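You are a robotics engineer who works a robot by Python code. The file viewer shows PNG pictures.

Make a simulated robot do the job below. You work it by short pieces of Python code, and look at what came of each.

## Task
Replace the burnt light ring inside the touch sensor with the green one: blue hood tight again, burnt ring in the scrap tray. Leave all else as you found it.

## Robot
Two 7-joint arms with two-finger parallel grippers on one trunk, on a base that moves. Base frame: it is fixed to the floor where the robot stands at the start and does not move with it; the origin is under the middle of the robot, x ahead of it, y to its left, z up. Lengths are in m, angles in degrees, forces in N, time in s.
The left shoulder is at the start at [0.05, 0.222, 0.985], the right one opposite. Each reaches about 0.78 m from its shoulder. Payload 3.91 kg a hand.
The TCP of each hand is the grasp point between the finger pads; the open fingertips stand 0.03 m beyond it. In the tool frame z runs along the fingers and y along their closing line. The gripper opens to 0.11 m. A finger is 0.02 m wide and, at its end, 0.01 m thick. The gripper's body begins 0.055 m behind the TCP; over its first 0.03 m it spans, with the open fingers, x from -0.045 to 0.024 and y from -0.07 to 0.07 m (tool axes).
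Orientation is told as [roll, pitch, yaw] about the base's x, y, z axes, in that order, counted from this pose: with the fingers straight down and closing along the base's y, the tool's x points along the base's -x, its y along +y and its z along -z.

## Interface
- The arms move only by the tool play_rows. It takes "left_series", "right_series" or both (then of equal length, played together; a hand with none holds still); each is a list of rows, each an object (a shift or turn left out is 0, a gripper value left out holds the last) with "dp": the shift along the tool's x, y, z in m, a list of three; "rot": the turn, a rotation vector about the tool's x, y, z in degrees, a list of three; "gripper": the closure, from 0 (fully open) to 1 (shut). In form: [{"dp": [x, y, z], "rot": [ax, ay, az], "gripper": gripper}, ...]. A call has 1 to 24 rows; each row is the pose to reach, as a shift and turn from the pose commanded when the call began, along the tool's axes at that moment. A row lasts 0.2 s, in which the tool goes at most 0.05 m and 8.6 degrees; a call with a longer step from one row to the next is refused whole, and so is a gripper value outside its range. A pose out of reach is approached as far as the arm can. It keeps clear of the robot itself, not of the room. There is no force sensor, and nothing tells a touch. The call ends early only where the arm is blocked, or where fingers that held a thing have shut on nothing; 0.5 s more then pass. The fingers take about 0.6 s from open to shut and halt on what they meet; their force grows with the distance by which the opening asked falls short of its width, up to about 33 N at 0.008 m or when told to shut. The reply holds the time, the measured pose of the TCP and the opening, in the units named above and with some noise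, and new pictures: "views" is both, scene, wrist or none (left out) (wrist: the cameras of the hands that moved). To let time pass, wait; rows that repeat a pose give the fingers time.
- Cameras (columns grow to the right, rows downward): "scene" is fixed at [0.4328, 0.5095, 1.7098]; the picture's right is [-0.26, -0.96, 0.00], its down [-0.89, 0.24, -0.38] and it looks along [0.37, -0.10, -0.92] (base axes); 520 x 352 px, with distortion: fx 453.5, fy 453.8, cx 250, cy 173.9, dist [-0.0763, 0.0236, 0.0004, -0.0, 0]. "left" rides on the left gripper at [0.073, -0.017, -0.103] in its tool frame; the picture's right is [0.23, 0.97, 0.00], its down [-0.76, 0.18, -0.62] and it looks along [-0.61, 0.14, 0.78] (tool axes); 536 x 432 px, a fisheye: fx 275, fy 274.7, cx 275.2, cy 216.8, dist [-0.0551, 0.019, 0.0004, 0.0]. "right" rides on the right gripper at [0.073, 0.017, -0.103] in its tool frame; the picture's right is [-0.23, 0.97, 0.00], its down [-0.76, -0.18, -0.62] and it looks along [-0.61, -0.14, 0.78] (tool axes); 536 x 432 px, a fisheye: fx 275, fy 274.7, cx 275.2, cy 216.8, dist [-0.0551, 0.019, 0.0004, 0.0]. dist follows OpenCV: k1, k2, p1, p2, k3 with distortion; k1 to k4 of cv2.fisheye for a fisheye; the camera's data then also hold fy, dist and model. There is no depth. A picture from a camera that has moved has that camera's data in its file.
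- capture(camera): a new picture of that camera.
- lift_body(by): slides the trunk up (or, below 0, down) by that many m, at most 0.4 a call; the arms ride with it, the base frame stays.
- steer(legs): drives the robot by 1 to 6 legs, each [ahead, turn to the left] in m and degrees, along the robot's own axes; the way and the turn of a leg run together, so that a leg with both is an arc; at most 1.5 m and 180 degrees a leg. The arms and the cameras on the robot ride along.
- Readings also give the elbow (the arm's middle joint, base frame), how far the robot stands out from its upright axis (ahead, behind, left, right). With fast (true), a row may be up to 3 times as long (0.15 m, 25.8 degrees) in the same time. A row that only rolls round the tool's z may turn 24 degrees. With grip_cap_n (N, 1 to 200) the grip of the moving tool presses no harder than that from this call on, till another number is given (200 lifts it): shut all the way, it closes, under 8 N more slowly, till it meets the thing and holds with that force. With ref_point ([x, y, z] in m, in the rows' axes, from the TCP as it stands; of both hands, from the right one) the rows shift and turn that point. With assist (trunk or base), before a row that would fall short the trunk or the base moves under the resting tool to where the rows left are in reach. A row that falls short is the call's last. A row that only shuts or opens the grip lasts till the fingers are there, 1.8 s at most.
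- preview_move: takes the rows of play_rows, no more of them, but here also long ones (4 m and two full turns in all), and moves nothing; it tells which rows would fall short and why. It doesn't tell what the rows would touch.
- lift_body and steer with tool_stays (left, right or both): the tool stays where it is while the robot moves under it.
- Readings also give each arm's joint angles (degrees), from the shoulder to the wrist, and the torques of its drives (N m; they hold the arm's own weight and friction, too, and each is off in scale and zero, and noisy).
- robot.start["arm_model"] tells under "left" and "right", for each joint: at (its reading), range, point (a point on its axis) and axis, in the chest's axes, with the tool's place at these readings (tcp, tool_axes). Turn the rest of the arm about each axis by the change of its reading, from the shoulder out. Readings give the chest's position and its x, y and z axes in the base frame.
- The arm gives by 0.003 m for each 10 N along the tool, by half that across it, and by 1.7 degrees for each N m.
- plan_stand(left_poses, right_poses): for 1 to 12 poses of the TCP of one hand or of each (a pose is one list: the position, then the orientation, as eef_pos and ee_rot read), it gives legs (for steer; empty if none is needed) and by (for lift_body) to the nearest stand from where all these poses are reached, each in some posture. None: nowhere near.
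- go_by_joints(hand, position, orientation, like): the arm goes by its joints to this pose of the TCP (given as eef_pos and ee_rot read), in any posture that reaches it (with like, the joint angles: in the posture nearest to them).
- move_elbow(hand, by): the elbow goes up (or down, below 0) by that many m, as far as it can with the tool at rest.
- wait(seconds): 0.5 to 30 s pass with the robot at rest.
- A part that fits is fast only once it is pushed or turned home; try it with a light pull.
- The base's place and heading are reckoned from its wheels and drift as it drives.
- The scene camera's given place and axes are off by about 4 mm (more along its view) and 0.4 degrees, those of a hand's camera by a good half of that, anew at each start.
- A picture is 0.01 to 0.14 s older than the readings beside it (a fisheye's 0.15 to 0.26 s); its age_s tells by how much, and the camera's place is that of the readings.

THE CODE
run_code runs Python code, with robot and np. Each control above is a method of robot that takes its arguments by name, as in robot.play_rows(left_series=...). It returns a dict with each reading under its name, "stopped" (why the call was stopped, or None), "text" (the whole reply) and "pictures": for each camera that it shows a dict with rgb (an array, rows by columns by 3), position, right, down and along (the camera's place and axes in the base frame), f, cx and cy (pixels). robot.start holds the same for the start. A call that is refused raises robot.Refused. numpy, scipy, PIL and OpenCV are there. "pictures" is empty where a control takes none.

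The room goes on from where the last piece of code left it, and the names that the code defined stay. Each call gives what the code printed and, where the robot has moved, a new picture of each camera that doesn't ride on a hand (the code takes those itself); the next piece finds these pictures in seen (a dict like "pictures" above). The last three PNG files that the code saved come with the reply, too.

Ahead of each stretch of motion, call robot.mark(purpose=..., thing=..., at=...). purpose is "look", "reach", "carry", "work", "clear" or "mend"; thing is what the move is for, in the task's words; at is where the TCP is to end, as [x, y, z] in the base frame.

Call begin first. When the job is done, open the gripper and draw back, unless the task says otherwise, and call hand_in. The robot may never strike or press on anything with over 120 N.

Request:
begin()

```text
The code runs in /workdir/runs/start0.
time_s: 0.0
left_eef_pos: [0.295, 0.3601, 0.9738]
left_ee_rot: [0.1, 0.0, 0.0]
left_grip_width: 0.1102
left_joint angles: [11.7, 115.3, 11.4, 118.4, 123.4, -97.4, 30.6]
left_joint torques: [4.27, 8.13, 4.59, -2.71, 0.03, -0.06, -0.04]
left_elbow: [0.0425, 0.4902, 1.1139]
right_eef_pos: [0.4028, 0.0203, 0.927]
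right_ee_rot: [0.1, 0.0, 0.0]
right_grip_width: 0.1099
right_joint angles: [94.4, 7.6, -70.0, 88.1, -86.0, 110.6, -97.9]
right_joint torques: [9.42, 0.29, 3.5, -0.65, 0.05, 0.09, -0.28]
right_elbow: [0.3429, -0.2471, 1.0158]
trunk travel left (down, up): [-0.227, 0.256]
robot x, y, heading: [0.0018, -0.0031, -0.1]
stands out: [0.448, 0.293, 0.562, 0.305]
chest position: [-0.0, -0.0, 0.9842]
chest axes: [[1.0, 0.0, 0.0], [0.0, 1.0, 0.0], [0.0, 0.0, 1.0]]
at 0 s; pictures: scene
```

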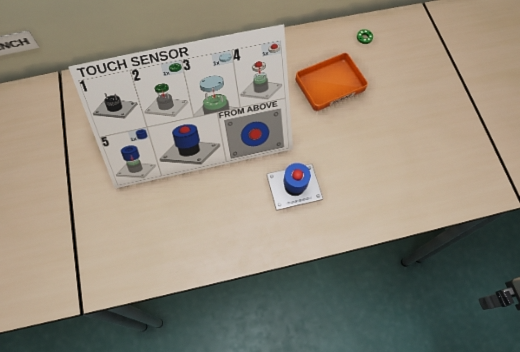

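```python
import numpy as np, cv2, json
from PIL import Image
print({k:(v if k not in('pictures','text') else '...') for k,v in robot.start.items()})
P={}
for c in ['scene','left','right']:
    r=robot.capture(camera=c)
    p=r['pictures'][c]; P[c]=p
    print(c,{k:v for k,v in p.items() if k!='rgb'})
im=Image.fromarray(P['scene']['rgb'])
im.crop((50,10,400,230)).resize((1575,990),Image.BICUBIC).save('s.png')
Image.fromarray(P['left']['rgb']).save('l.png')
Image.fromarray(P['right']['rgb']).save('r.png')
```

```text
{'stopped': None, 'text': '...', 'time_s': 0.0, 'left_eef_pos': [0.295, 0.3601, 0.9738], 'left_ee_rot': [0.1, 0.0, 0.0], 'left_grip_width': 0.1102, 'left_joint angles': [11.7, 115.3, 11.4, 118.4, 123.4, -97.4, 30.6], 'left_joint torques': [4.27, 8.13, 4.59, -2.71, 0.03, -0.06, -0.04], 'left_elbow': [0.0425, 0.4902, 1.1139], 'right_eef_pos': [0.4028, 0.0203, 0.927], 'right_ee_rot': [0.1, 0.0, 0.0], 'right_grip_width': 0.1099, 'right_joint angles': [94.4, 7.6, -70.0, 88.1, -86.0, 110.6, -97.9], 'right_joint torques': [9.42, 0.29, 3.5, -0.65, 0.05, 0.09, -0.28], 'right_elbow': [0.3429, -0.2471, 1.0158], 'trunk travel left (down, up)': [-0.227, 0.256], 'robot x, y, heading': [0.0018, -0.0031, -0.1], 'stands out': [0.448, 0.293, 0.562, 0.305], 'chest position': [-0.0, -0.0, 0.9842], 'chest axes': [[1.0, 0.0, 0.0], [0.0, 1.0, 0.0], [0.0, 0.0, 1.0]], 'pictures': '...', 'arm_model': {'left': {'at': [11.71, 115.34, 11.36, 118.39, 123.41, -97.42, 30.56], 'range': [[-66.0, 170.0], [-23.0, 147.0], [-147.0, 147.0], [2.0, 144.0], [-164.0, 164.0], [-115.0, 115.0], [-172.0, 172.0]], 'point': [[0.05, 0.1578, 0.0], [0.05, 0.2222, 0.0], [0.0422, 0.3029, 0.0374], [0.0426, 0.4895, 0.1322], [0.1286, 0.4582, 0.155], [0.2958, 0.3595, 0.1803], [0.2959, 0.3595, 0.1253]], 'axis': [[0.0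, -1.0, 0.0], [0.9792, 0.0, 0.203], [0.0869, -0.9038, -0.4191], [0.3728, 0.4196, -0.8276], [-0.8541, 0.5038, -0.1292], [-0.5081, -0.8613, -0.0003], [-0.0002, -0.0002, 1.0]], 'slides': [False, False, False, False, False, False, False], 'tcp': [0.2959, 0.3596, -0.0097], 'tool_axes': [[-1.0, -0.0005, -0.0002], [-0.0005, 1.0, 0.0002], [0.0002, 0.0002, -1.0]]}, 'right': {'at': [94.42, 7.58, -70.02, 88.14, -86.01, 110.64, -97.94], 'range': [[-66.0, 170.0], [-23.0, 147.0], [-147.0, 147.0], [2.0, 144.0], [-164.0, 164.0], [-115.0, 115.0], [-172.0, 172.0]], 'point': [[0.05, -0.1578, 0.0], [0.05, -0.2222, 0.0], [0.1382, -0.234, 0.0068], [0.3461, -0.2429, 0.0297], [0.3777, -0.1607, 0.0635], [0.403, 0.0208, 0.1326], [0.403, 0.0208, 0.0776]], 'axis': [[0.0, -1.0, 0.0], [0.077, 0.0, -0.997], [0.9883, -0.1319, 0.0764], [-0.1174, -0.3387, 0.9336], [0.1292, 0.9268, 0.3525], [-0.9904, 0.1381, 0.0001], [-0.0001, -0.0001, -1.0]], 'slides': [False, False, False, False, False, False, False], 'tcp': [0.403, 0.0208, -0.0574], 'tool_axes': [[-1.0, 0.0, 0.0001], [0.0, 1.0, -0.0001], [-0.0001, -0.0001, -1.0]]}}}
scene {'position': array([0.4328, 0.5095, 1.7098]), 'right': array([-0.2647, -0.9643,  0.    ]), 'down': array([-0.8919,  0.2448, -0.3802]), 'along': array([ 0.3666, -0.1006, -0.9249]), 'f': 453.5, 'cx': 250.0, 'cy': 173.9, 'fy': 453.8, 'dist': array([-0.0763,  0.0236,  0.0004, -0.    ,  0.    ]), 'model': 'radial', 'age_s': 0.04}
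left {'position': array([0.2234, 0.3426, 1.0774]), 'right': array([-0.2258,  0.9741,  0.0011]), 'down': array([0.7612, 0.1758, 0.6243]), 'along': array([ 0.6079,  0.1417, -0.7812]), 'f': 275.0, 'cx': 275.2, 'cy': 216.8, 'fy': 274.7, 'dist': array([-0.0551,  0.019 ,  0.0004,  0.    ]), 'model': 'fisheye', 'age_s': 0.236}
right {'position': array([0.329 , 0.0385, 1.0293]), 'right': array([2.287e-01, 9.736e-01, 3.000e-04]), 'down': array([ 0.7619, -0.1791,  0.6225]), 'along': array([ 0.606 , -0.1421, -0.7826]), 'f': 275.0, 'cx': 275.2, 'cy': 216.8, 'fy': 274.7, 'dist': array([-0.0551,  0.019 ,  0.0004,  0.    ]), 'model': 'fisheye', 'age_s': 0.191}
at 0 s; pictures: s.png, l.png, r.png
```

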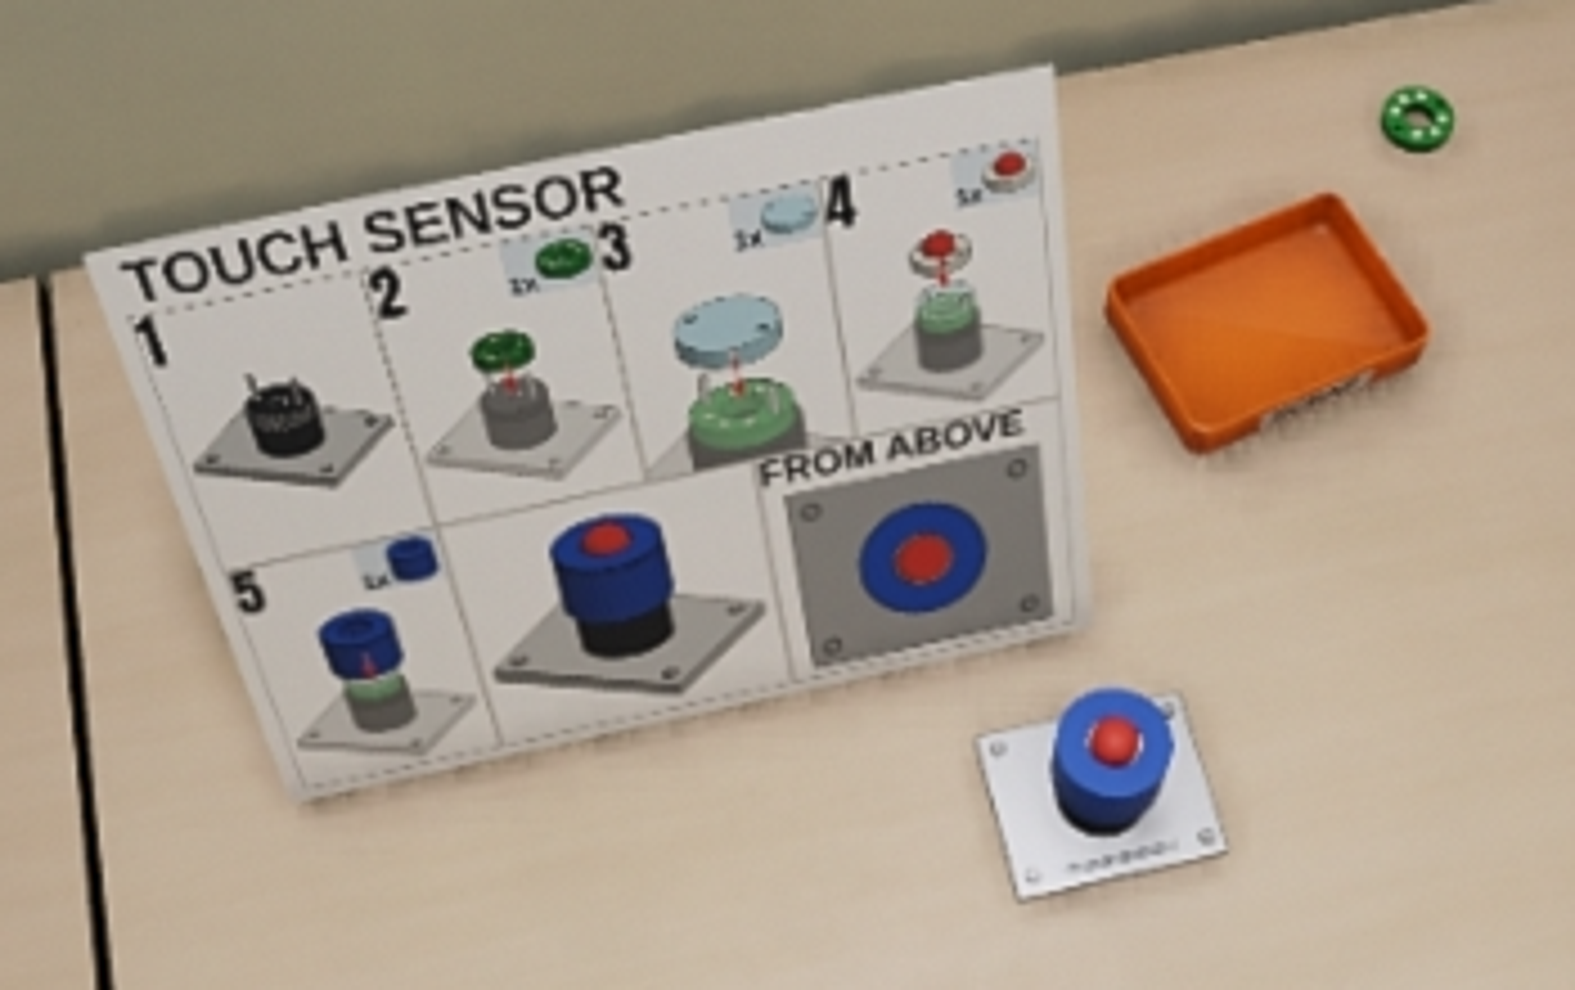

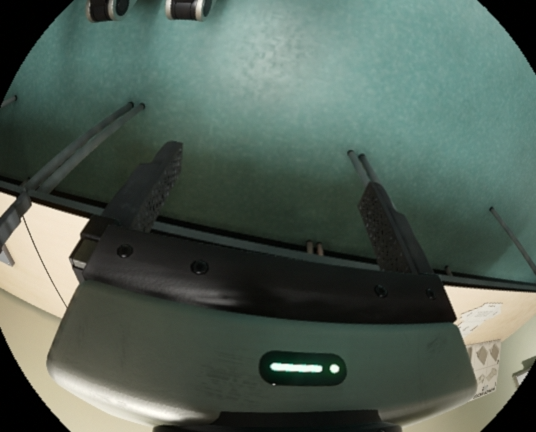

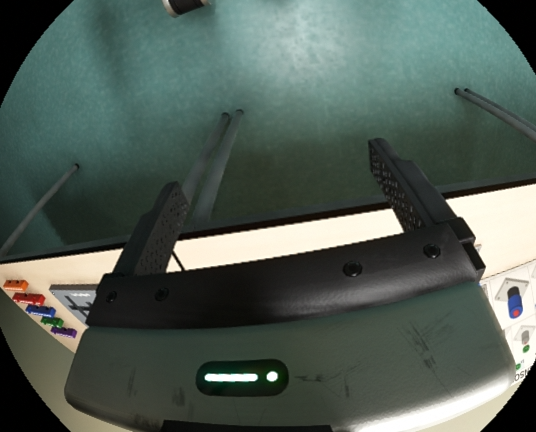

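```python
from scipy.spatial.transform import Rotation as Rot
def avg(c,n=8):
    a=[]
    for i in range(n):
        p=robot.capture(camera=c)['pictures'][c]; a.append(p['rgb'].astype(float))
    p=dict(p); p['rgb']=np.clip(np.mean(a,0)+.5,0,255).astype(np.uint8); return p
def crop(p,box,s,name,gamma=1.0):
    a=p['rgb'] if isinstance(p,dict) else p
    if gamma!=1: a=(255*(a/255.)**gamma).astype(np.uint8)
    im=Image.fromarray(a).crop(box); im=im.resize((int(im.width*s),int(im.height*s)),Image.LANCZOS); im.save(name); return im
S0=avg('scene',12)
crop(S0,(80,35,290,125),7,'a.png')
crop(S0,(100,100,300,195),7,'b.png')
crop(S0,(255,150,335,220),12,'c.png')
```

```text
at 0 s; pictures: a.png, b.png, c.png
```

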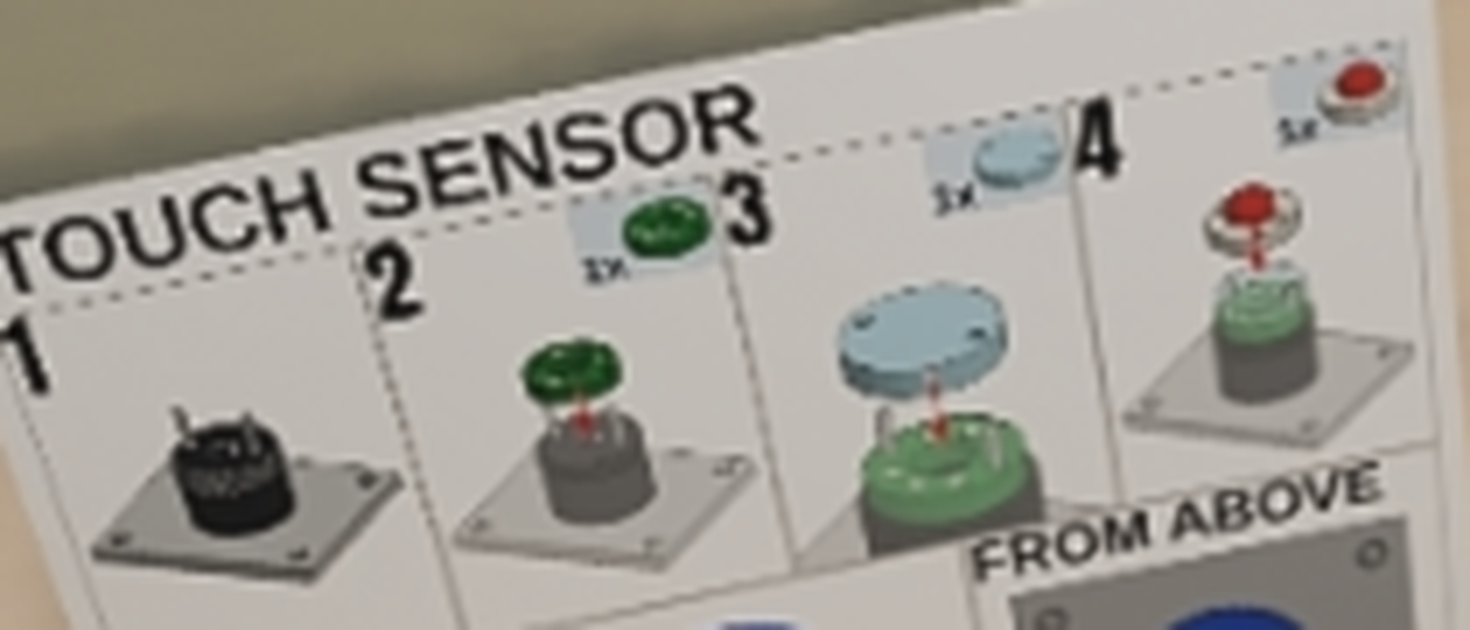

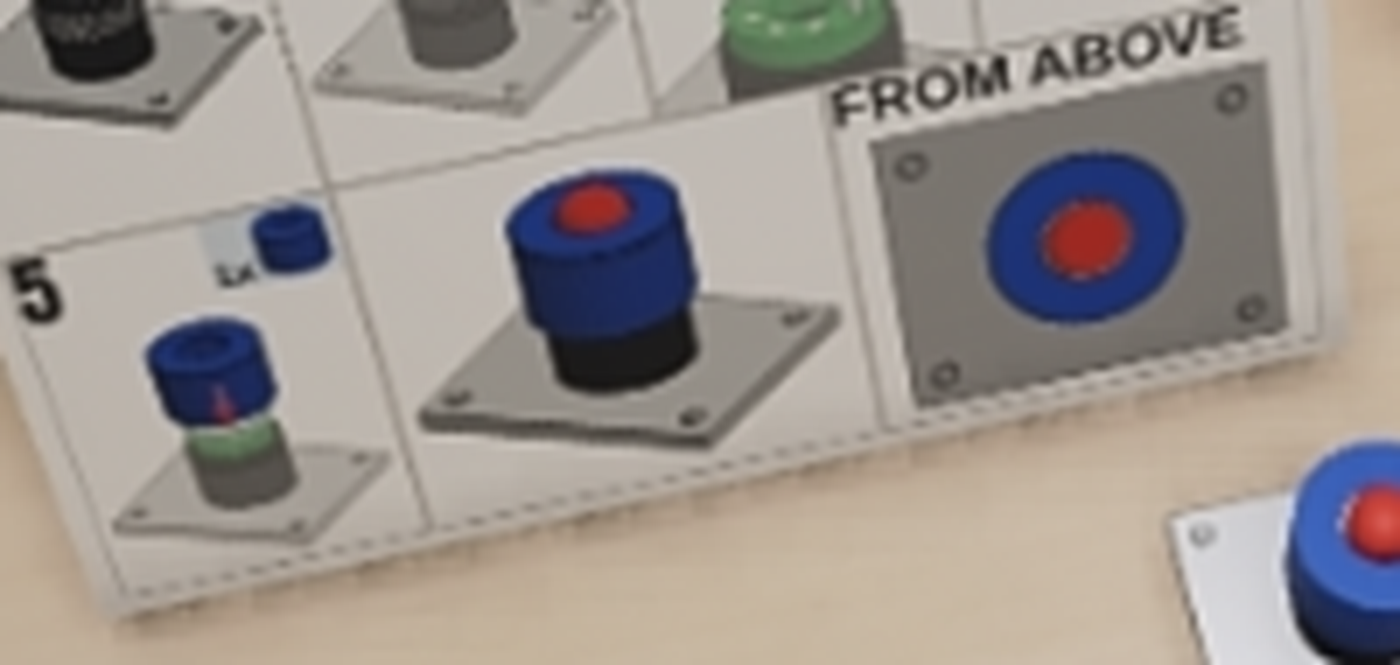

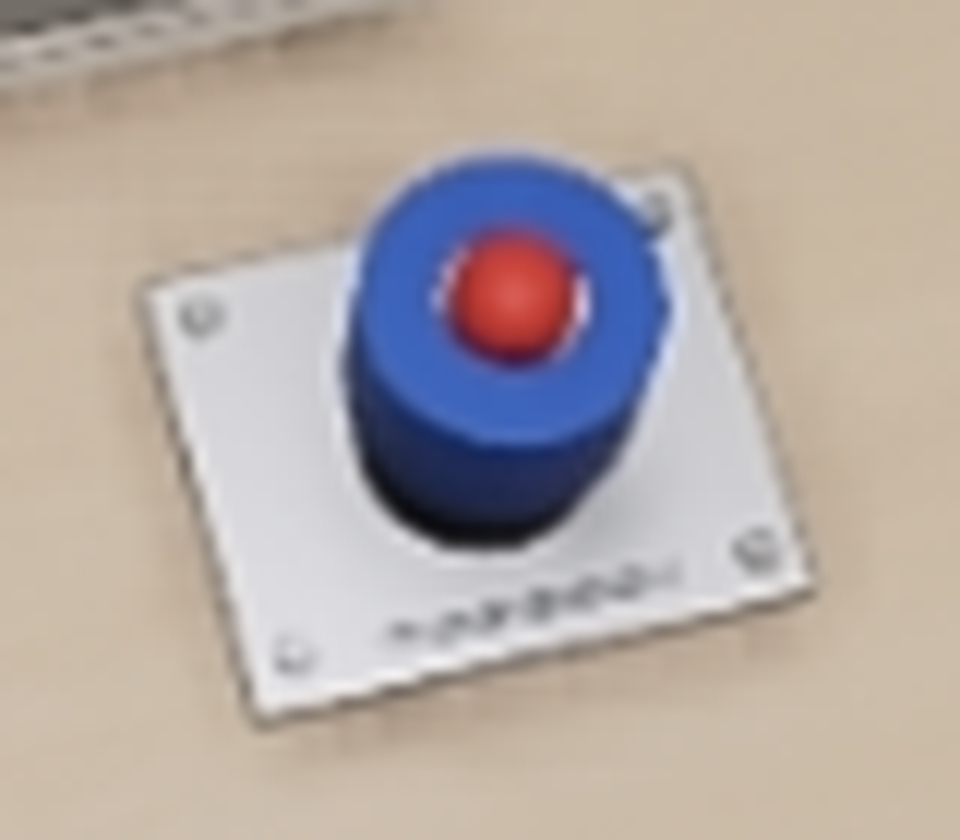

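```python
def Kof(p): return np.array([[p['f'],0,p['cx']],[0,p['fy'],p['cy']],[0,0,1.]])
def Rof(p): return np.array([p['right'],p['down'],p['along']],float).T
def rays(p,uv):
    uv=np.array(uv,float).reshape(-1,1,2)
    if p['model']=='fisheye':
        x=(uv[:,0,0]-p['cx'])/p['f']; y=(uv[:,0,1]-p['cy'])/p['fy']; td=np.hypot(x,y)+1e-12; k=p['dist']; t=td.copy()
        for i in range(20):
            t=t-(t*(1+k[0]*t**2+k[1]*t**4+k[2]*t**6+k[3]*t**8)-td)/(1+3*k[0]*t**2+5*k[1]*t**4+7*k[2]*t**6+9*k[3]*t**8)
        d=np.c_[np.sin(t)*x/td,np.sin(t)*y/td,np.cos(t)]
    else:
        n=cv2.undistortPoints(uv,Kof(p),np.array(p['dist'],float)).reshape(-1,2); d=np.c_[n,np.ones(len(n))]
    d=d@Rof(p).T
    return d/np.linalg.norm(d,axis=1)[:,None]
def proj(p,X):
    X=np.array(X,float).reshape(-1,3); c=(X-p['position'])@Rof(p)
    if p['model']=='fisheye':
        r=np.hypot(c[:,0],c[:,1])+1e-12; t=np.arctan2(r,c[:,2]); k=p['dist']
        td=t*(1+k[0]*t**2+k[1]*t**4+k[2]*t**6+k[3]*t**8)
        return np.c_[p['f']*td*c[:,0]/r+p['cx'],p['fy']*td*c[:,1]/r+p['cy']]
    return cv2.projectPoints(c,np.zeros(3),np.zeros(3),Kof(p),np.array(p['dist'],float))[0].reshape(-1,2)
def onz(p,uv,z):
    d=rays(p,uv); t=(z-p['position'][2])/d[:,2]; return p['position']+d*t[:,None]
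def tri(obs):
    A=np.zeros((3,3));b=np.zeros(3)
    for p,uv in obs:
        d=rays(p,uv)[0]; M=np.eye(3)-np.outer(d,d); A+=M; b+=M@p['position']
    X=np.linalg.solve(A,b); return X,[np.round(proj(p,X)[0]-uv,1) for p,uv in obs]
np.set_printoptions(precision=4,suppress=True)
L0=avg('left',4);R0=avg('right',4)
for z in [.68,.70,.72,.74,.76,.78,.8,.85]:
    print(z,onz(S0,[(82,314),(300,260.5),(515,208)],z)[:,:2].ravel(), onz(R0,[(173,250),(280,224),(500,186)],z)[:,:2].ravel())
crop(R0,(0,160,536,400),3,'a.png');crop(L0,(0,160,536,400),3,'b.png');crop(S0,(0,0,520,352),3,'c.png')
```

```text
0.68 [ 0.6166  0.8443  0.6047  0.3439  0.5833 -0.2023] [ 0.634  -0.2349  0.6162 -0.0207  0.6256  0.4299]
0.7 [ 0.613   0.8378  0.6013  0.3471  0.5804 -0.1885] [ 0.6165 -0.2193  0.5997 -0.0173  0.6087  0.4075]
0.72 [ 0.6095  0.8313  0.598   0.3504  0.5775 -0.1746] [ 0.5991 -0.2036  0.5833 -0.0139  0.5917  0.3851]
0.74 [ 0.6059  0.8248  0.5947  0.3536  0.5745 -0.1608] [ 0.5816 -0.188   0.5668 -0.0105  0.5747  0.3627]
0.76 [ 0.6023  0.8183  0.5913  0.3568  0.5716 -0.147 ] [ 0.5641 -0.1723  0.5504 -0.0071  0.5577  0.3403]
0.78 [ 0.5988  0.8118  0.588   0.36    0.5687 -0.1332] [ 0.5467 -0.1566  0.534  -0.0037  0.5407  0.3179]
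0.8 [ 0.5952  0.8053  0.5847  0.3632  0.5658 -0.1193] [ 0.5292 -0.141   0.5175 -0.0003  0.5237  0.2954]
0.85 [ 0.5863  0.7891  0.5763  0.3713  0.5585 -0.0848] [ 0.4856 -0.1018  0.4764  0.0081  0.4813  0.2394]
at 0 s; pictures: a.png, b.png, c.png
```

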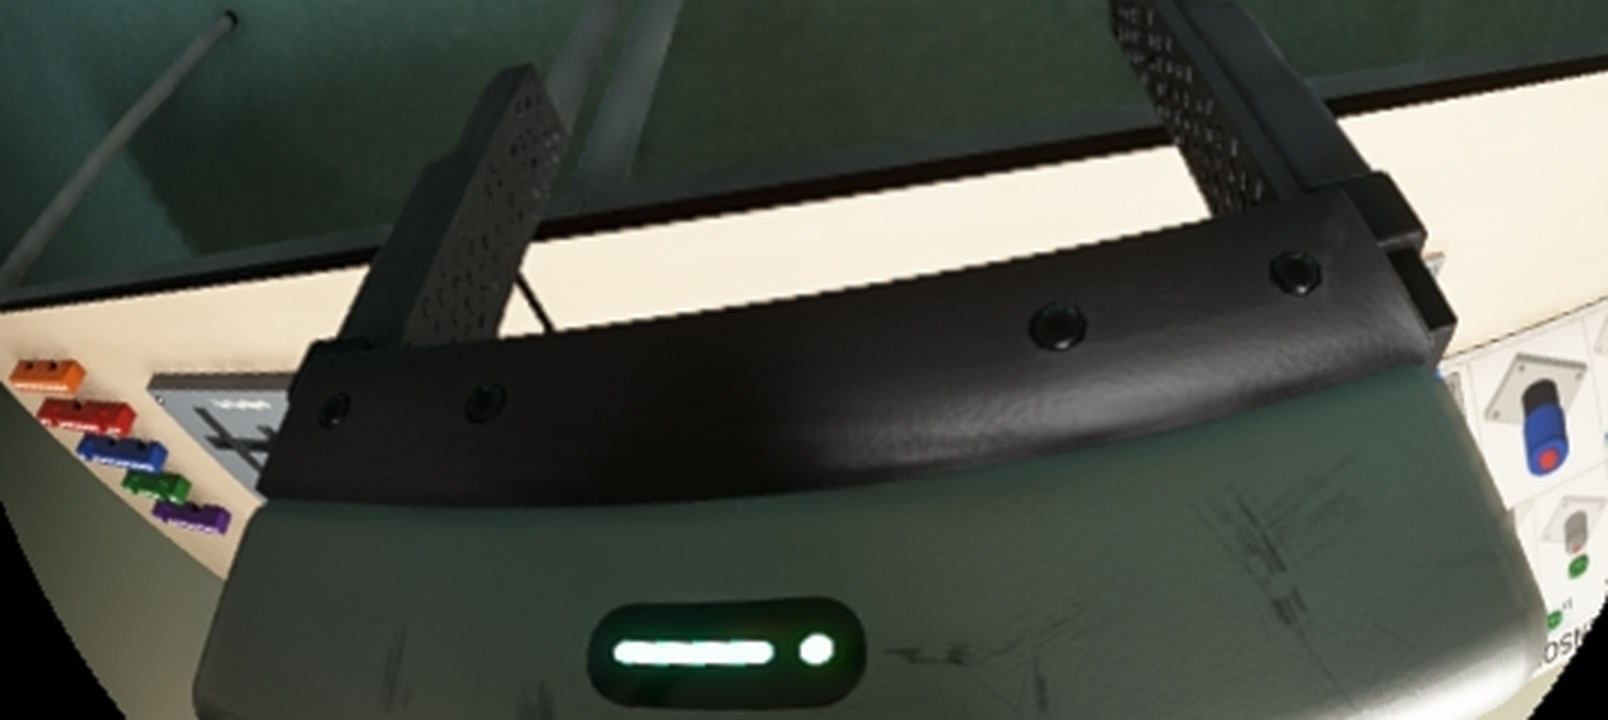

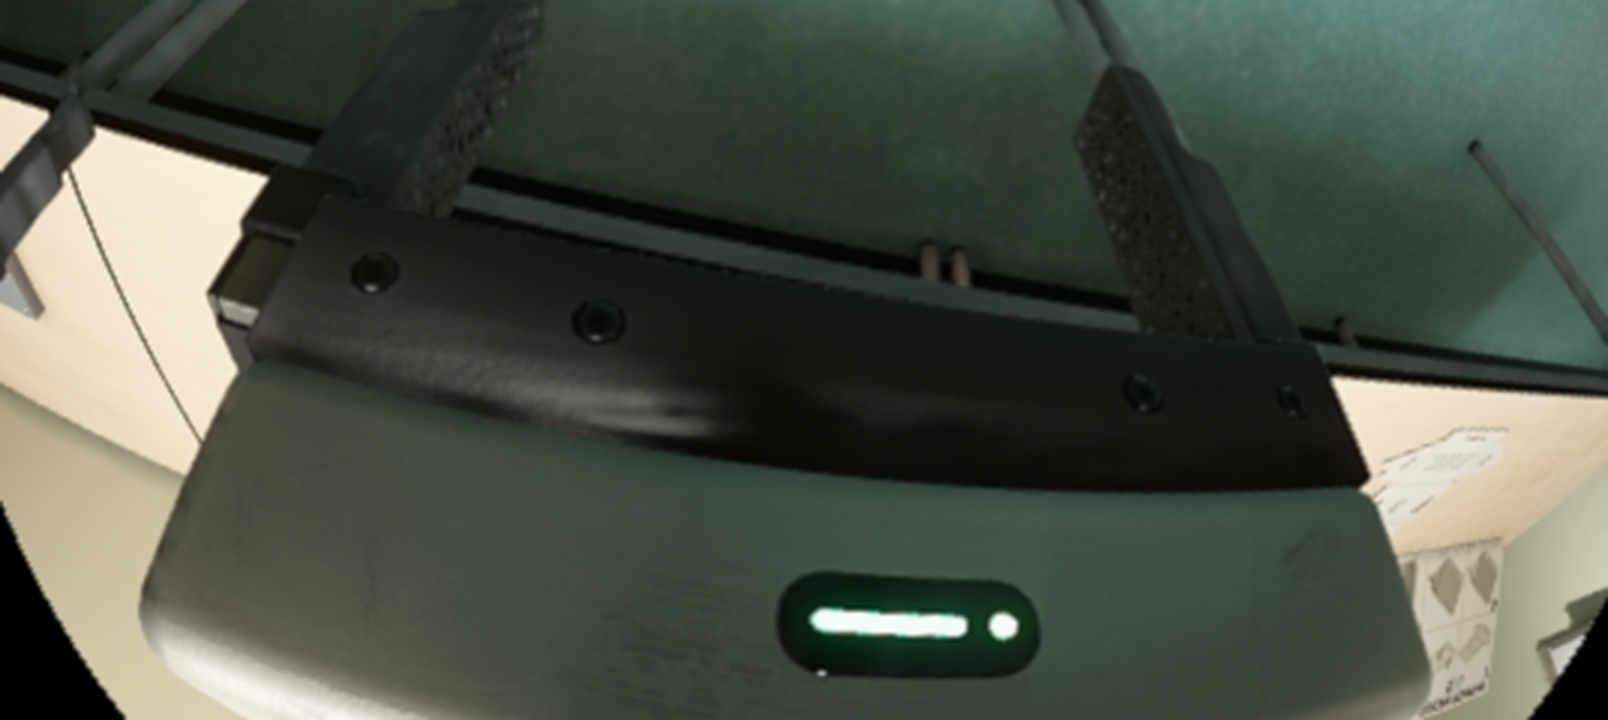

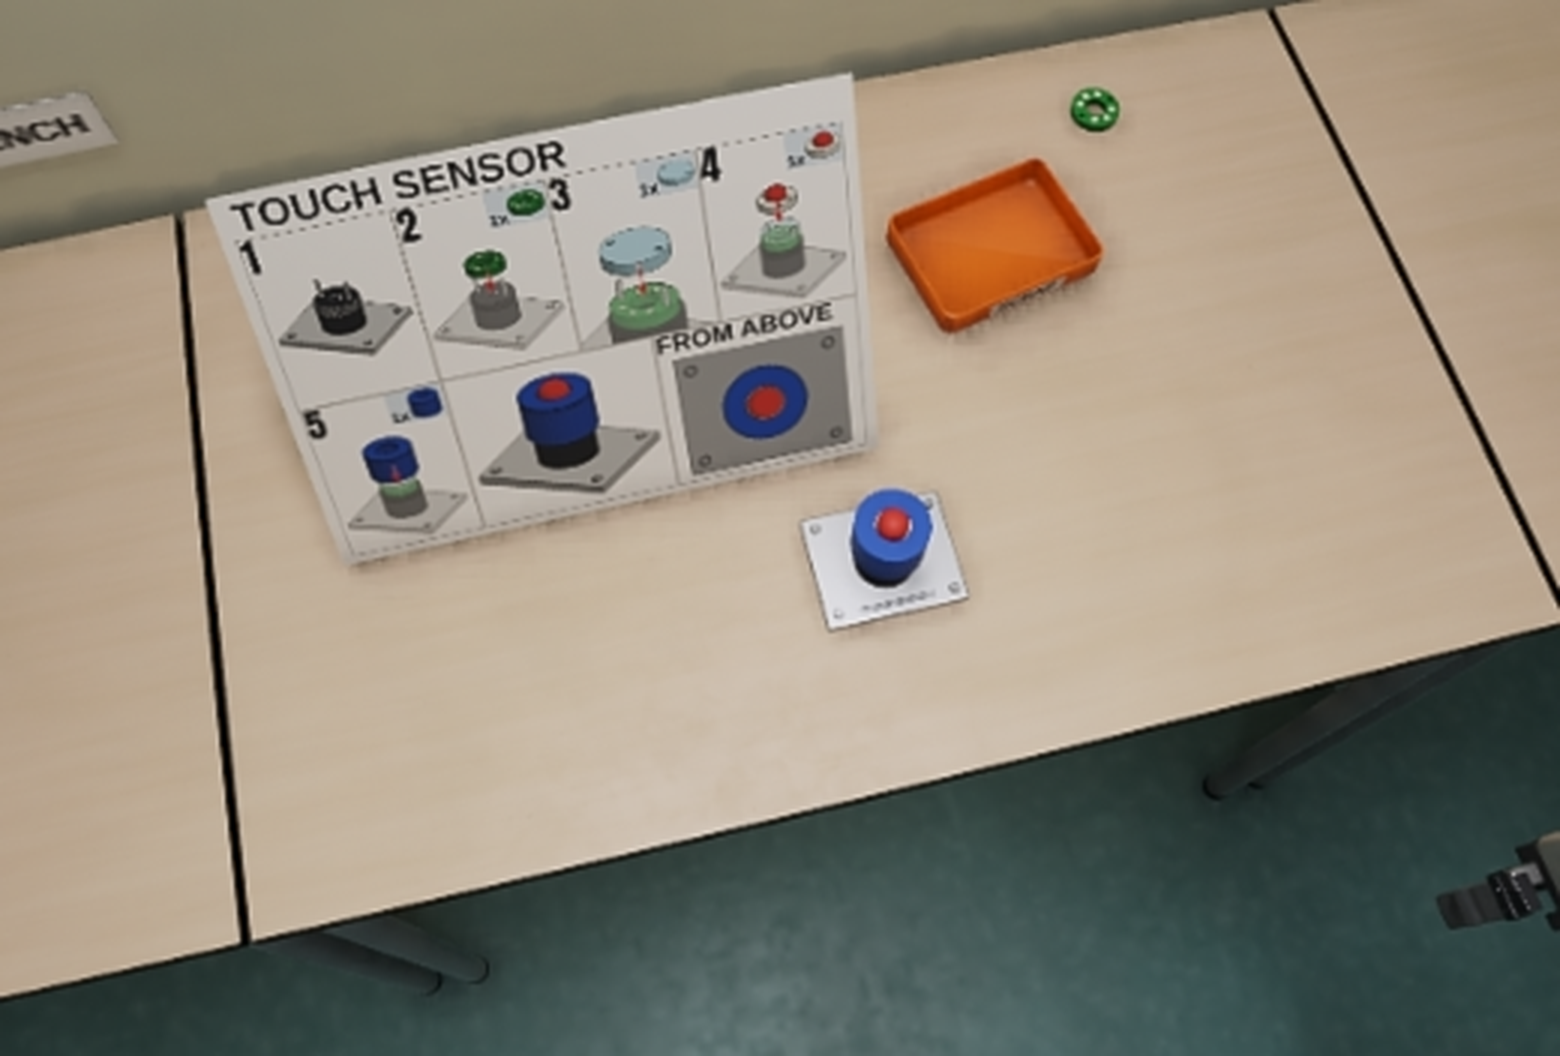

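```python
def c3(u,v,x0=0,y0=0,s=3): return (x0+(u+.5)/s-.5,y0+(v+.5)/s-.5)
for z in [.70,.72,.73,.74,.75,.76,.78]:
    print(z,'S',onz(S0,[c3(252,940),c3(900,782),c3(1555,624),c3(1558,600),c3(1272,10)],z)[:,:2].ravel())
    print('   R',onz(R0,[c3(10,311,0,160),c3(540,241,0,160),c3(1170,146,0,160),c3(1600,70,0,160),c3(522,275,0,160),c3(549,328,0,160)],z)[:,:2].ravel())
    print('   L',onz(L0,[c3(95,124,0,160),c3(262,175,0,160),c3(1340,377,0,160),c3(1600,396,0,160),c3(70,180,0,160),c3(200,440,0,160)],z)[:,:2].ravel())
print(tri([(S0,c3(555,388)),(R0,c3(1548,460,0,160))]))
print(tri([(S0,c3(485,264)),(R0,c3(1578,566,0,160))]))
```

```text
0.7 S [ 0.6142  0.834   0.6019  0.3477  0.5791 -0.1961  0.5967 -0.2083  1.2192
 -0.2325]
   R [ 0.5692 -0.9656  0.5962 -0.1942  0.6091  0.1611  0.6194  0.5241  0.62
 -0.2196  0.6688 -0.2252]
   L [ 0.6021 -0.1752  0.6122  0.0141  0.6504  0.9397  0.6768  1.6394  0.6802
 -0.2511  1.1183 -0.2615]
0.72 S [ 0.6106  0.8276  0.5986  0.3509  0.5762 -0.1821  0.5935 -0.1941  1.2036
 -0.2178]
   R [ 0.5546 -0.9046  0.5799 -0.1801  0.5921  0.1536  0.6017  0.4946  0.6023
 -0.204   0.6482 -0.2092]
   L [ 0.5821 -0.1478  0.5916  0.0315  0.6278  0.9081  0.6528  1.5707  0.6559
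 -0.2196  1.0709 -0.2295]
0.73 S [ 0.6088  0.8243  0.5969  0.3526  0.5748 -0.1751  0.5919 -0.187   1.1958
 -0.2104]
   R [ 0.5473 -0.8741  0.5718 -0.173   0.5835  0.1499  0.5929  0.4798  0.5935
 -0.1961  0.6379 -0.2012]
   L [ 0.572  -0.134   0.5813  0.0402  0.6165  0.8923  0.6407  1.5364  0.6438
 -0.2039  1.0472 -0.2135]
0.74 S [ 0.607   0.8211  0.5952  0.3542  0.5733 -0.1681  0.5902 -0.1798  1.188
 -0.2031]
   R [ 0.54   -0.8437  0.5637 -0.166   0.575   0.1462  0.5841  0.4651  0.5846
 -0.1883  0.6275 -0.1932]
   L [ 0.562  -0.1203  0.571   0.0489  0.6052  0.8764  0.6287  1.502   0.6317
 -0.1882  1.0235 -0.1975]
0.75 S [ 0.6052  0.8179  0.5935  0.3558  0.5719 -0.1612  0.5886 -0.1727  1.1802
 -0.1957]
   R [ 0.5327 -0.8132  0.5556 -0.1589  0.5665  0.1424  0.5753  0.4503  0.5758
 -0.1804  0.6172 -0.1852]
   L [ 0.552  -0.1066  0.5606  0.0576  0.5939  0.8606  0.6167  1.4676  0.6196
 -0.1725  0.9997 -0.1815]
0.76 S [ 0.6034  0.8147  0.5919  0.3574  0.5704 -0.1542  0.587  -0.1656  1.1724
 -0.1884]
   R [ 0.5254 -0.7827  0.5475 -0.1518  0.558   0.1387  0.5665  0.4356  0.567
 -0.1726  0.6069 -0.1772]
   L [ 0.5419 -0.0929  0.5503  0.0663  0.5825  0.8448  0.6047  1.4333  0.6075
 -0.1567  0.976  -0.1655]
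0.78 S [ 0.5998  0.8083  0.5885  0.3606  0.5675 -0.1402  0.5837 -0.1514  1.1569
 -0.1737]
   R [ 0.5108 -0.7217  0.5313 -0.1377  0.541   0.1313  0.5488  0.4061  0.5493
 -0.1569  0.5863 -0.1612]
   L [ 0.5218 -0.0654  0.5297  0.0837  0.5599  0.8132  0.5807  1.3645  0.5833
 -0.1253  0.9286 -0.1334]
(array([0.9201, 0.5232, 0.8345]), [array([ 0.1, -0.3]), array([ 0.2, -0.2])])
(array([0.9741, 0.5477, 0.9278]), [array([ 0.2, -0.4]), array([ 0.2, -0.3])])
at 0 s; pictures: none, as the robot has not moved
```

```python
ZT=.725
pl=onz(S0,[c3(u,v,255,150,12) for u,v in [(140,285),(685,165),(815,590),(258,718)]],ZT+.006);print(pl,pl.mean(0),np.linalg.norm(pl-np.roll(pl,1,0),axis=1))
for z in [.79,.80,.81,.82]: 
    q=onz(S0,[c3(u,v,255,150,12) for u,v in [(510,298),(360,300),(665,300),(510,153),(510,445)]],z);print(z,q[0],np.linalg.norm(q[1]-q[2]),np.linalg.norm(q[3]-q[4]))
print('ring',onz(S0,[c3(1095,106),c3(1071,108),c3(1119,106)],ZT+.01))
print('tray',onz(S0,[c3(888,226),c3(1038,157),c3(1104,252),c3(946,326)],ZT+.025))
print('card bottom',onz(S0,[c3(350,566),c3(876,447)],ZT))
for z in [.95,1.0,1.03,1.05]: print('card top',onz(S0,[c3(207,200),c3(852,73)],z))
crop(S0,(345,18,385,55),20,'a.png');crop(S0,(290,45,380,120),12,'b.png')
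```

```text
[[0.8122 0.3661 0.731 ]
 [0.8084 0.2557 0.731 ]
 [0.7178 0.2595 0.731 ]
 [0.7216 0.3692 0.731 ]] [0.765  0.3126 0.731 ] [0.0907 0.1106 0.0906 0.1098]
0.79 [0.769  0.3102 0.79  ] 0.05584417822963037 0.057697361486030926
0.8 [0.7653 0.3124 0.8   ] 0.05523704430671632 0.05707007988692207
0.81 [0.7617 0.3146 0.81  ] 0.05462991038380229 0.05644279828781346
0.82 [0.758  0.3167 0.82  ] 0.05402277646088843 0.055815516688704395
ring [[ 1.1275 -0.0017  0.735 ]
 [ 1.1309  0.0202  0.735 ]
 [ 1.1221 -0.0228  0.735 ]]
tray [[1.043  0.2224 0.75  ]
 [1.0775 0.0748 0.75  ]
 [0.9714 0.0549 0.75  ]
 [0.938  0.2063 0.75  ]]
card bottom [[0.8706 0.7127 0.725 ]
 [0.8599 0.2884 0.725 ]]
card top [[1.0611 0.7213 0.95  ]
 [1.0459 0.2673 0.95  ]]
card top [[1.0198 0.7074 1.    ]
 [1.0056 0.2832 1.    ]]
card top [[0.995  0.699  1.03  ]
 [0.9813 0.2928 1.03  ]]
card top [[0.9784 0.6934 1.05  ]
 [0.9652 0.2992 1.05  ]]
at 0 s; pictures: a.png, b.png
```

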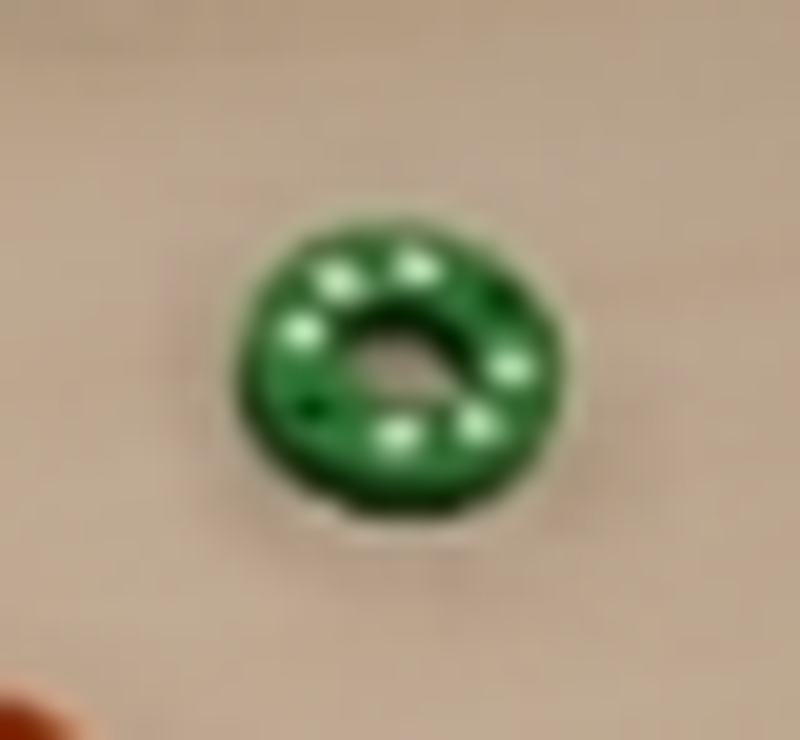

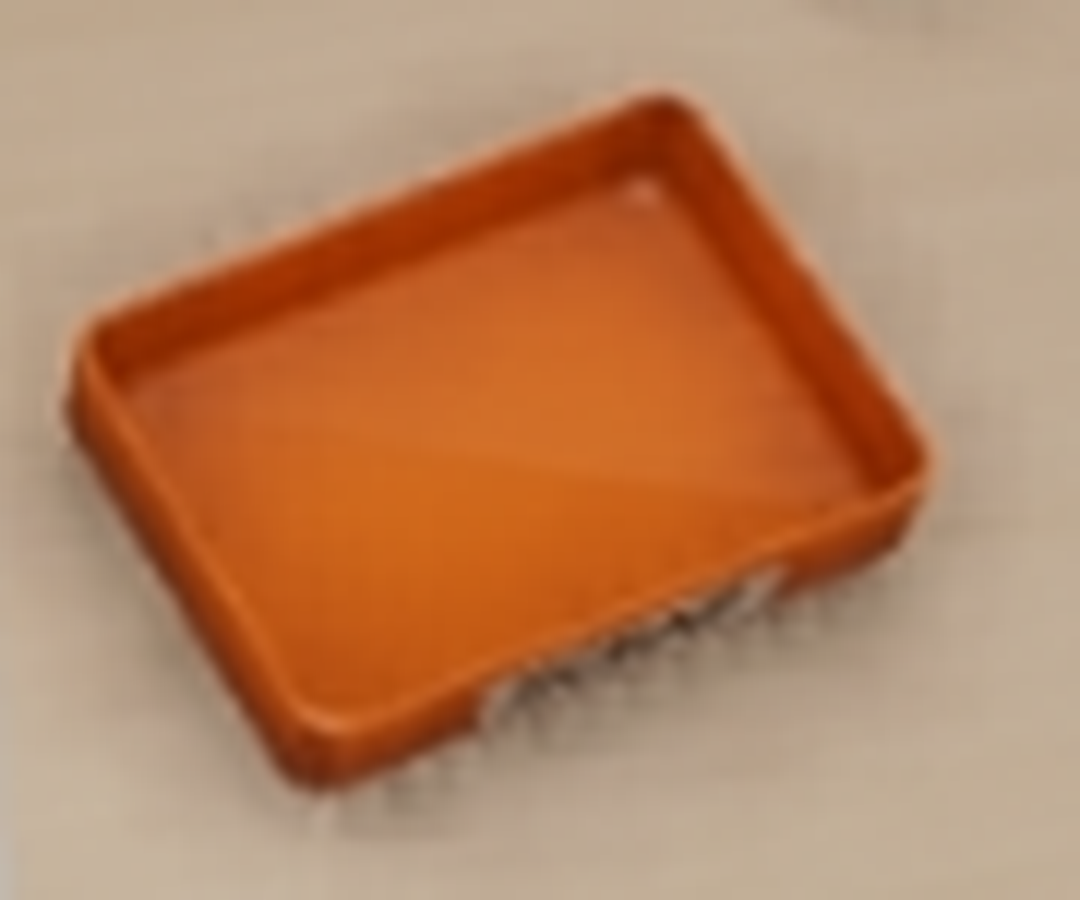

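```python
print(onz(L0,[(88,18),(130,15),(167,18),(210,18)],0.03), onz(R0,[(165,10),(212,3)],0.03))
print('legs',onz(L0,[(131,105),(142,106),(351,153),(361,156)],0.0),onz(R0,[(226,115),(240,112),(457,91),(468,92)],0.0))
sens=[.765,.313,.80,0,0,0]
for lp,rp in [([sens],[sens]),([sens],[sens,[1.1275,0,.755,0,0,0]]),([sens],[sens,[1.1275,0,.755,0,-20,0]]),([sens],[sens,[1.1275,0,.755,0,-35,0]]),(None,[[1.1275,0,.755,0,0,0]]),(None,[sens,[1.1275,0,.755,0,0,0]]),([sens,[1.1275,0,.755,0,0,0]],None),([sens,[1.0,0.14,.76,0,0,0]],None)]:
    kw={}
    if lp: kw['left_poses']=lp
    if rp: kw['right_poses']=rp
    try:
        r=robot.plan_stand(**kw); print(kw,'->',r['text'])
    except robot.Refused as e: print('ref',e)
```

```text
[[ 0.1828 -0.4636  0.03  ]
 [ 0.1861 -0.2444  0.03  ]
 [ 0.2016 -0.0766  0.03  ]
 [ 0.192   0.0938  0.03  ]] [[ 0.0957 -0.3097  0.03  ]
 [ 0.1392 -0.1395  0.03  ]]
legs [[ 0.5945 -0.2159  0.    ]
 [ 0.5952 -0.1589  0.    ]
 [ 0.6343  0.7829  0.    ]
 [ 0.6351  0.8338  0.    ]] [[ 0.5886 -0.219   0.    ]
 [ 0.5915 -0.1624  0.    ]
 [ 0.627   0.779   0.    ]
 [ 0.6324  0.8461  0.    ]]
{'left_poses': [[0.765, 0.313, 0.8, 0, 0, 0]], 'right_poses': [[0.765, 0.313, 0.8, 0, 0, 0]]} -> legs: [[0.0, 18.4], [0.4743, 0.0], [0.0, -18.4]]
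by: 0.0
{'left_poses': [[0.765, 0.313, 0.8, 0, 0, 0]], 'right_poses': [[0.765, 0.313, 0.8, 0, 0, 0], [1.1275, 0, 0.755, 0, 0, 0]]} -> legs: None
by: None
{'left_poses': [[0.765, 0.313, 0.8, 0, 0, 0]], 'right_poses': [[0.765, 0.313, 0.8, 0, 0, 0], [1.1275, 0, 0.755, 0, -20, 0]]} -> legs: None
by: None
{'left_poses': [[0.765, 0.313, 0.8, 0, 0, 0]], 'right_poses': [[0.765, 0.313, 0.8, 0, 0, 0], [1.1275, 0, 0.755, 0, -35, 0]]} -> legs: [[0.0, 26.6], [0.5031, 0.0], [0.0, -26.6]]
by: 0.0
{'right_poses': [[1.1275, 0, 0.755, 0, 0, 0]]} -> legs: [[0.0, 21.8], [0.4039, 0.0], [0.0, 38.2]]
by: 0.0
{'right_poses': [[0.765, 0.313, 0.8, 0, 0, 0], [1.1275, 0, 0.755, 0, 0, 0]]} -> legs: [[0.0, 21.8], [0.4039, 0.0], [0.0, 38.2]]
by: 0.0
{'left_poses': [[0.765, 0.313, 0.8, 0, 0, 0], [1.1275, 0, 0.755, 0, 0, 0]]} -> legs: [[0.0, 21.8], [0.4039, 0.0], [0.0, -111.8]]
by: 0.0
{'left_poses': [[0.765, 0.313, 0.8, 0, 0, 0], [1.0, 0.14, 0.76, 0, 0, 0]]} -> legs: [[0.0, 14.0], [0.3092, 0.0], [0.0, -74.0]]
by: 0.0
at 0 s; pictures: scene
```

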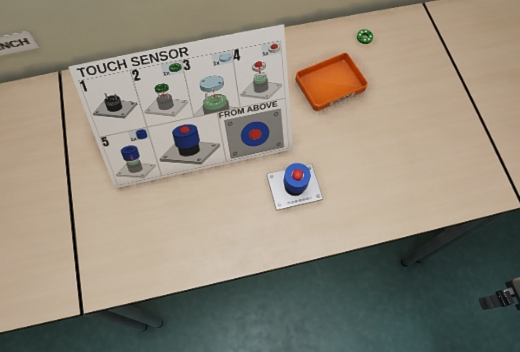

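```python
crop(L0,(60,0,260,70),7,'a.png',.6);crop(R0,(100,0,300,70),7,'b.png',.6)
print(rays(L0,[(88,18),(130,15),(167,18),(210,18)]))
```

```text
[[-0.0307 -0.6097 -0.7921]
 [-0.0311 -0.4886 -0.8719]
 [-0.0193 -0.3715 -0.9282]
 [-0.0292 -0.231  -0.9725]]
at 0 s; pictures: a.png, b.png
```

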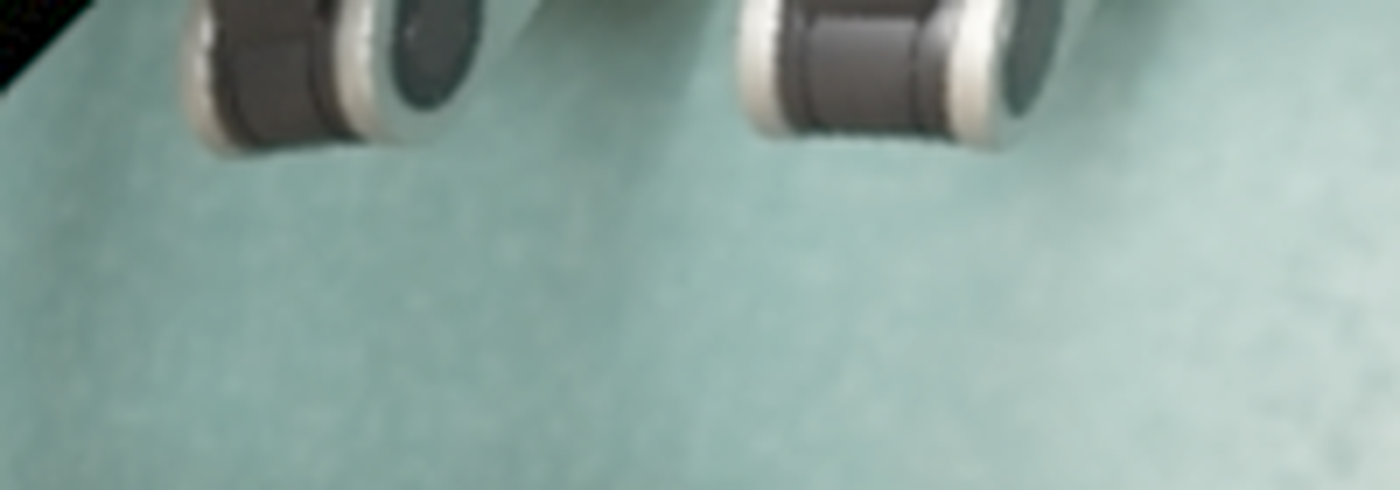

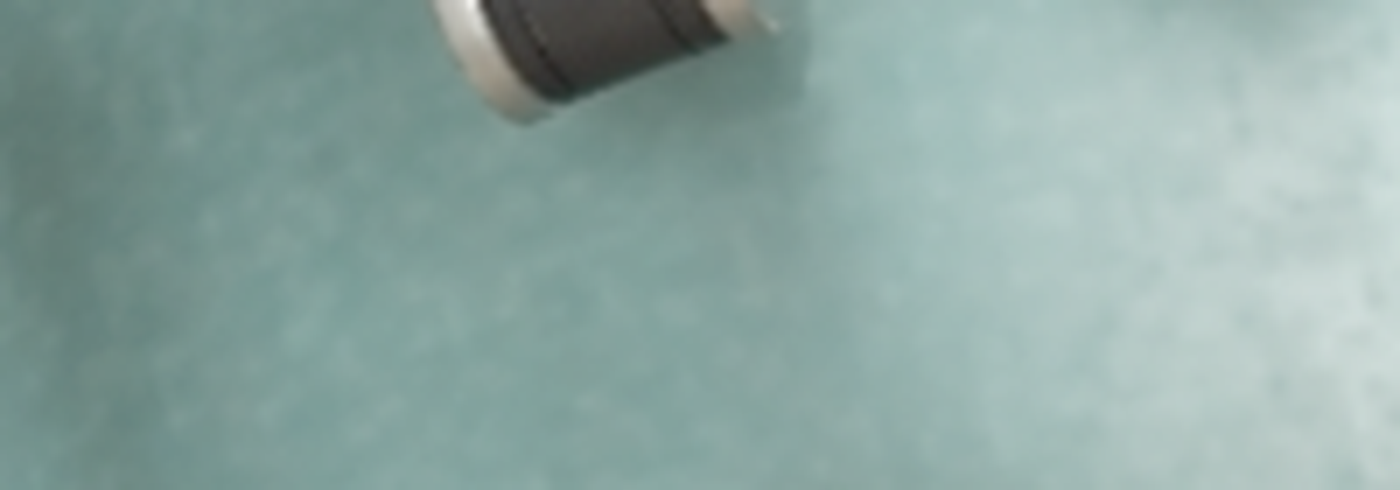

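```python
from scipy.optimize import least_squares
AM=robot.start['arm_model']
def fk(h,q):
    m=AM[h]; R=np.eye(3); t=np.zeros(3); pts=[]
    for i in range(7):
        a=np.array(m['axis'][i]);a/=np.linalg.norm(a); p=np.array(m['point'][i]); pts.append(R@p+t)
        Ri=Rot.from_rotvec(a*np.radians(q[i]-m['at'][i])).as_matrix()
        t=t+R@(p-Ri@p); R=R@Ri
    return R@np.array(m['tcp'])+t, R@np.array(m['tool_axes']).T, np.array(pts)
D0=np.diag([-1.,1,-1])
def Rtool(rpy): return Rot.from_euler('xyz',rpy,degrees=True).as_matrix()@D0
def Rz(a): return Rot.from_euler('z',a,degrees=True).as_matrix()
def ik(h,pos,rpy,base,q0,cz=.984):
    Rb=Rz(base[2]); p=Rb.T@(np.array(pos)-[base[0],base[1],cz]); R=Rb.T@Rtool(rpy)
    lo,hi=np.array(AM[h]['range']).T
    def f(q):
        t,Rq,_=fk(h,q); return np.r_[(t-p)*1000,Rot.from_matrix(Rq@R.T).as_rotvec()*300,(q-q0)*.004]
    s=least_squares(f,np.clip(q0,lo+.1,hi-.1),bounds=(lo,hi)); 
    return s.x,np.linalg.norm(s.fun[:6]),Rb@fk(h,s.x)[2][3]+[base[0],base[1],cz]
hh=onz(S0,[c3(312,407,345,18,20),c3(500,298,345,18,20)],ZT+.01);print(hh,np.linalg.norm(hh[1]-hh[0]),np.degrees(np.arctan2(*(hh[1]-hh[0])[1::-1])))
q0=np.array(AM['right']['at'])
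for base in [(.375,.15,60),(.375,.10,60),(.375,.10,50)]:
    print(base); q=q0
    for pos,yaw in [([.765,.313,.87],40),([.765,.313,.80],40),([.765,.313,.80],0),([.765,.313,.80],-40),([.8,.17,.755],20),([1.0,.14,.76],0),([1.1275,0,.755],0),([1.1275,0,.82],0)]:
        q,e,el=ik('right',pos,[0,0,yaw],base,q); print(pos,yaw,q.round(0),round(e,2),el)
    q,e,el=ik('left',[.765,.313,.80],[0,0,0],base,np.array(AM['left']['at'])); print('left',q.round(0),round(e,2),el)
```

```text
[[ 1.1216  0.0138  0.735 ]
 [ 1.1324 -0.0177  0.735 ]] 0.033370646480778844 -71.05741201873309
(0.375, 0.15, 60)
[0.765, 0.313, 0.87] 40 [ 85.  67. -67. 127. -81. 106. -99.] 0.0 [0.8902 0.0657 0.9792]
[0.765, 0.313, 0.8] 40 [  76.   69.  -73.  129.  -91.   96. -101.] 0.0 [0.8883 0.0537 0.9592]
[0.765, 0.313, 0.8] 0 [ 76.  69. -73. 129. -91.  96. -61.] 0.0 [0.8883 0.0538 0.9589]
[0.765, 0.313, 0.8] -40 [ 76.  69. -73. 129. -92.  96. -21.] 0.0 [0.8883 0.0538 0.9586]
[0.8, 0.17, 0.755] 20 [  70.  105.  -83.  142.  -97.   78. -102.] 0.0 [ 0.8182 -0.1115  1.0069]
[1.0, 0.14, 0.76] 0 [  72.  100.  -81.   98.  -88.   80. -122.] 0.0 [ 0.8344 -0.0918  0.9969]
[1.1275, 0, 0.755] 0 [  71.   94.  -84.   53.  -81.   81. -162.] 0.0 [ 0.85   -0.0682  0.9868]
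[1.1275, 0, 0.82] 0 [  77.   95.  -73.   53.  -92.   94. -162.] 0.0 [ 0.8483 -0.071   0.9911]
left [-66. 147.  75. 127. 103. -52.  31.] 298.8 [0.2011 0.585  1.0851]
(0.375, 0.1, 60)
[0.765, 0.313, 0.87] 40 [ 84.  57. -67. 117. -85. 107. -99.] 0.0 [0.8885 0.067  0.9728]
[0.765, 0.313, 0.8] 40 [  76.   59.  -72.  119.  -94.   99. -101.] 0.0 [0.8877 0.055  0.9481]
[0.765, 0.313, 0.8] 0 [ 75.  59. -71. 119. -94.  99. -61.] 0.0 [0.8875 0.0552 0.9467]
[0.765, 0.313, 0.8] -40 [ 75.  58. -71. 119. -94.  99. -21.] 0.0 [0.8873 0.0553 0.9452]
[0.8, 0.17, 0.755] 20 [ 68.  93. -78. 137. -97.  82. -95.] 0.0 [ 0.8543 -0.1107  0.9855]
[1.0, 0.14, 0.76] 0 [  70.   92.  -77.   96.  -90.   83. -116.] 0.0 [ 0.8559 -0.1077  0.985 ]
[1.1275, 0, 0.755] 0 [  69.   90.  -78.   55.  -85.   82. -155.] 0.0 [ 0.8594 -0.1009  0.9813]
[1.1275, 0, 0.82] 0 [  76.   91.  -70.   56.  -93.   95. -155.] 0.0 [ 0.8586 -0.1025  0.9869]
left [-66. 147.  74. 123. 103. -53.  26.] 281.29 [0.2011 0.5351 1.0847]
(0.375, 0.1, 50)
[0.765, 0.313, 0.87] 40 [  85.   41.  -69.  108.  -88.  108. -104.] 0.0 [0.8685 0.0588 0.9702]
[0.765, 0.313, 0.8] 40 [  77.   43.  -73.  110.  -96.  101. -105.] 0.0 [0.8676 0.0479 0.9394]
[0.765, 0.313, 0.8] 0 [ 76.  43. -72. 110. -97. 101. -65.] 0.0 [0.8669 0.0484 0.9355]
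[0.765, 0.313, 0.8] -40 [ 75.  42. -71. 110. -97. 102. -25.] 0.0 [0.866  0.049  0.9311]
[0.8, 0.17, 0.755] 20 [ 68.  74. -75. 130. -98.  89. -95.] 0.0 [ 0.8531 -0.1138  0.9518]
[1.0, 0.14, 0.76] 0 [  71.   74.  -72.   88.  -95.   89. -116.] 0.0 [ 0.8551 -0.1097  0.9561]
[1.1275, 0, 0.755] 0 [  73.   72.  -71.   48.  -95.   88. -155.] 0.0 [ 0.8579 -0.1025  0.9575]
[1.1275, 0, 0.82] 0 [  82.   73.  -70.   48. -100.   98. -155.] 0.0 [ 0.8594 -0.1014  0.9756]
left [-66. 147.  71. 119. 104. -56.  31.] 227.75 [0.2792 0.559  1.084 ]
at 0 s; pictures: none, as the robot has not moved
```

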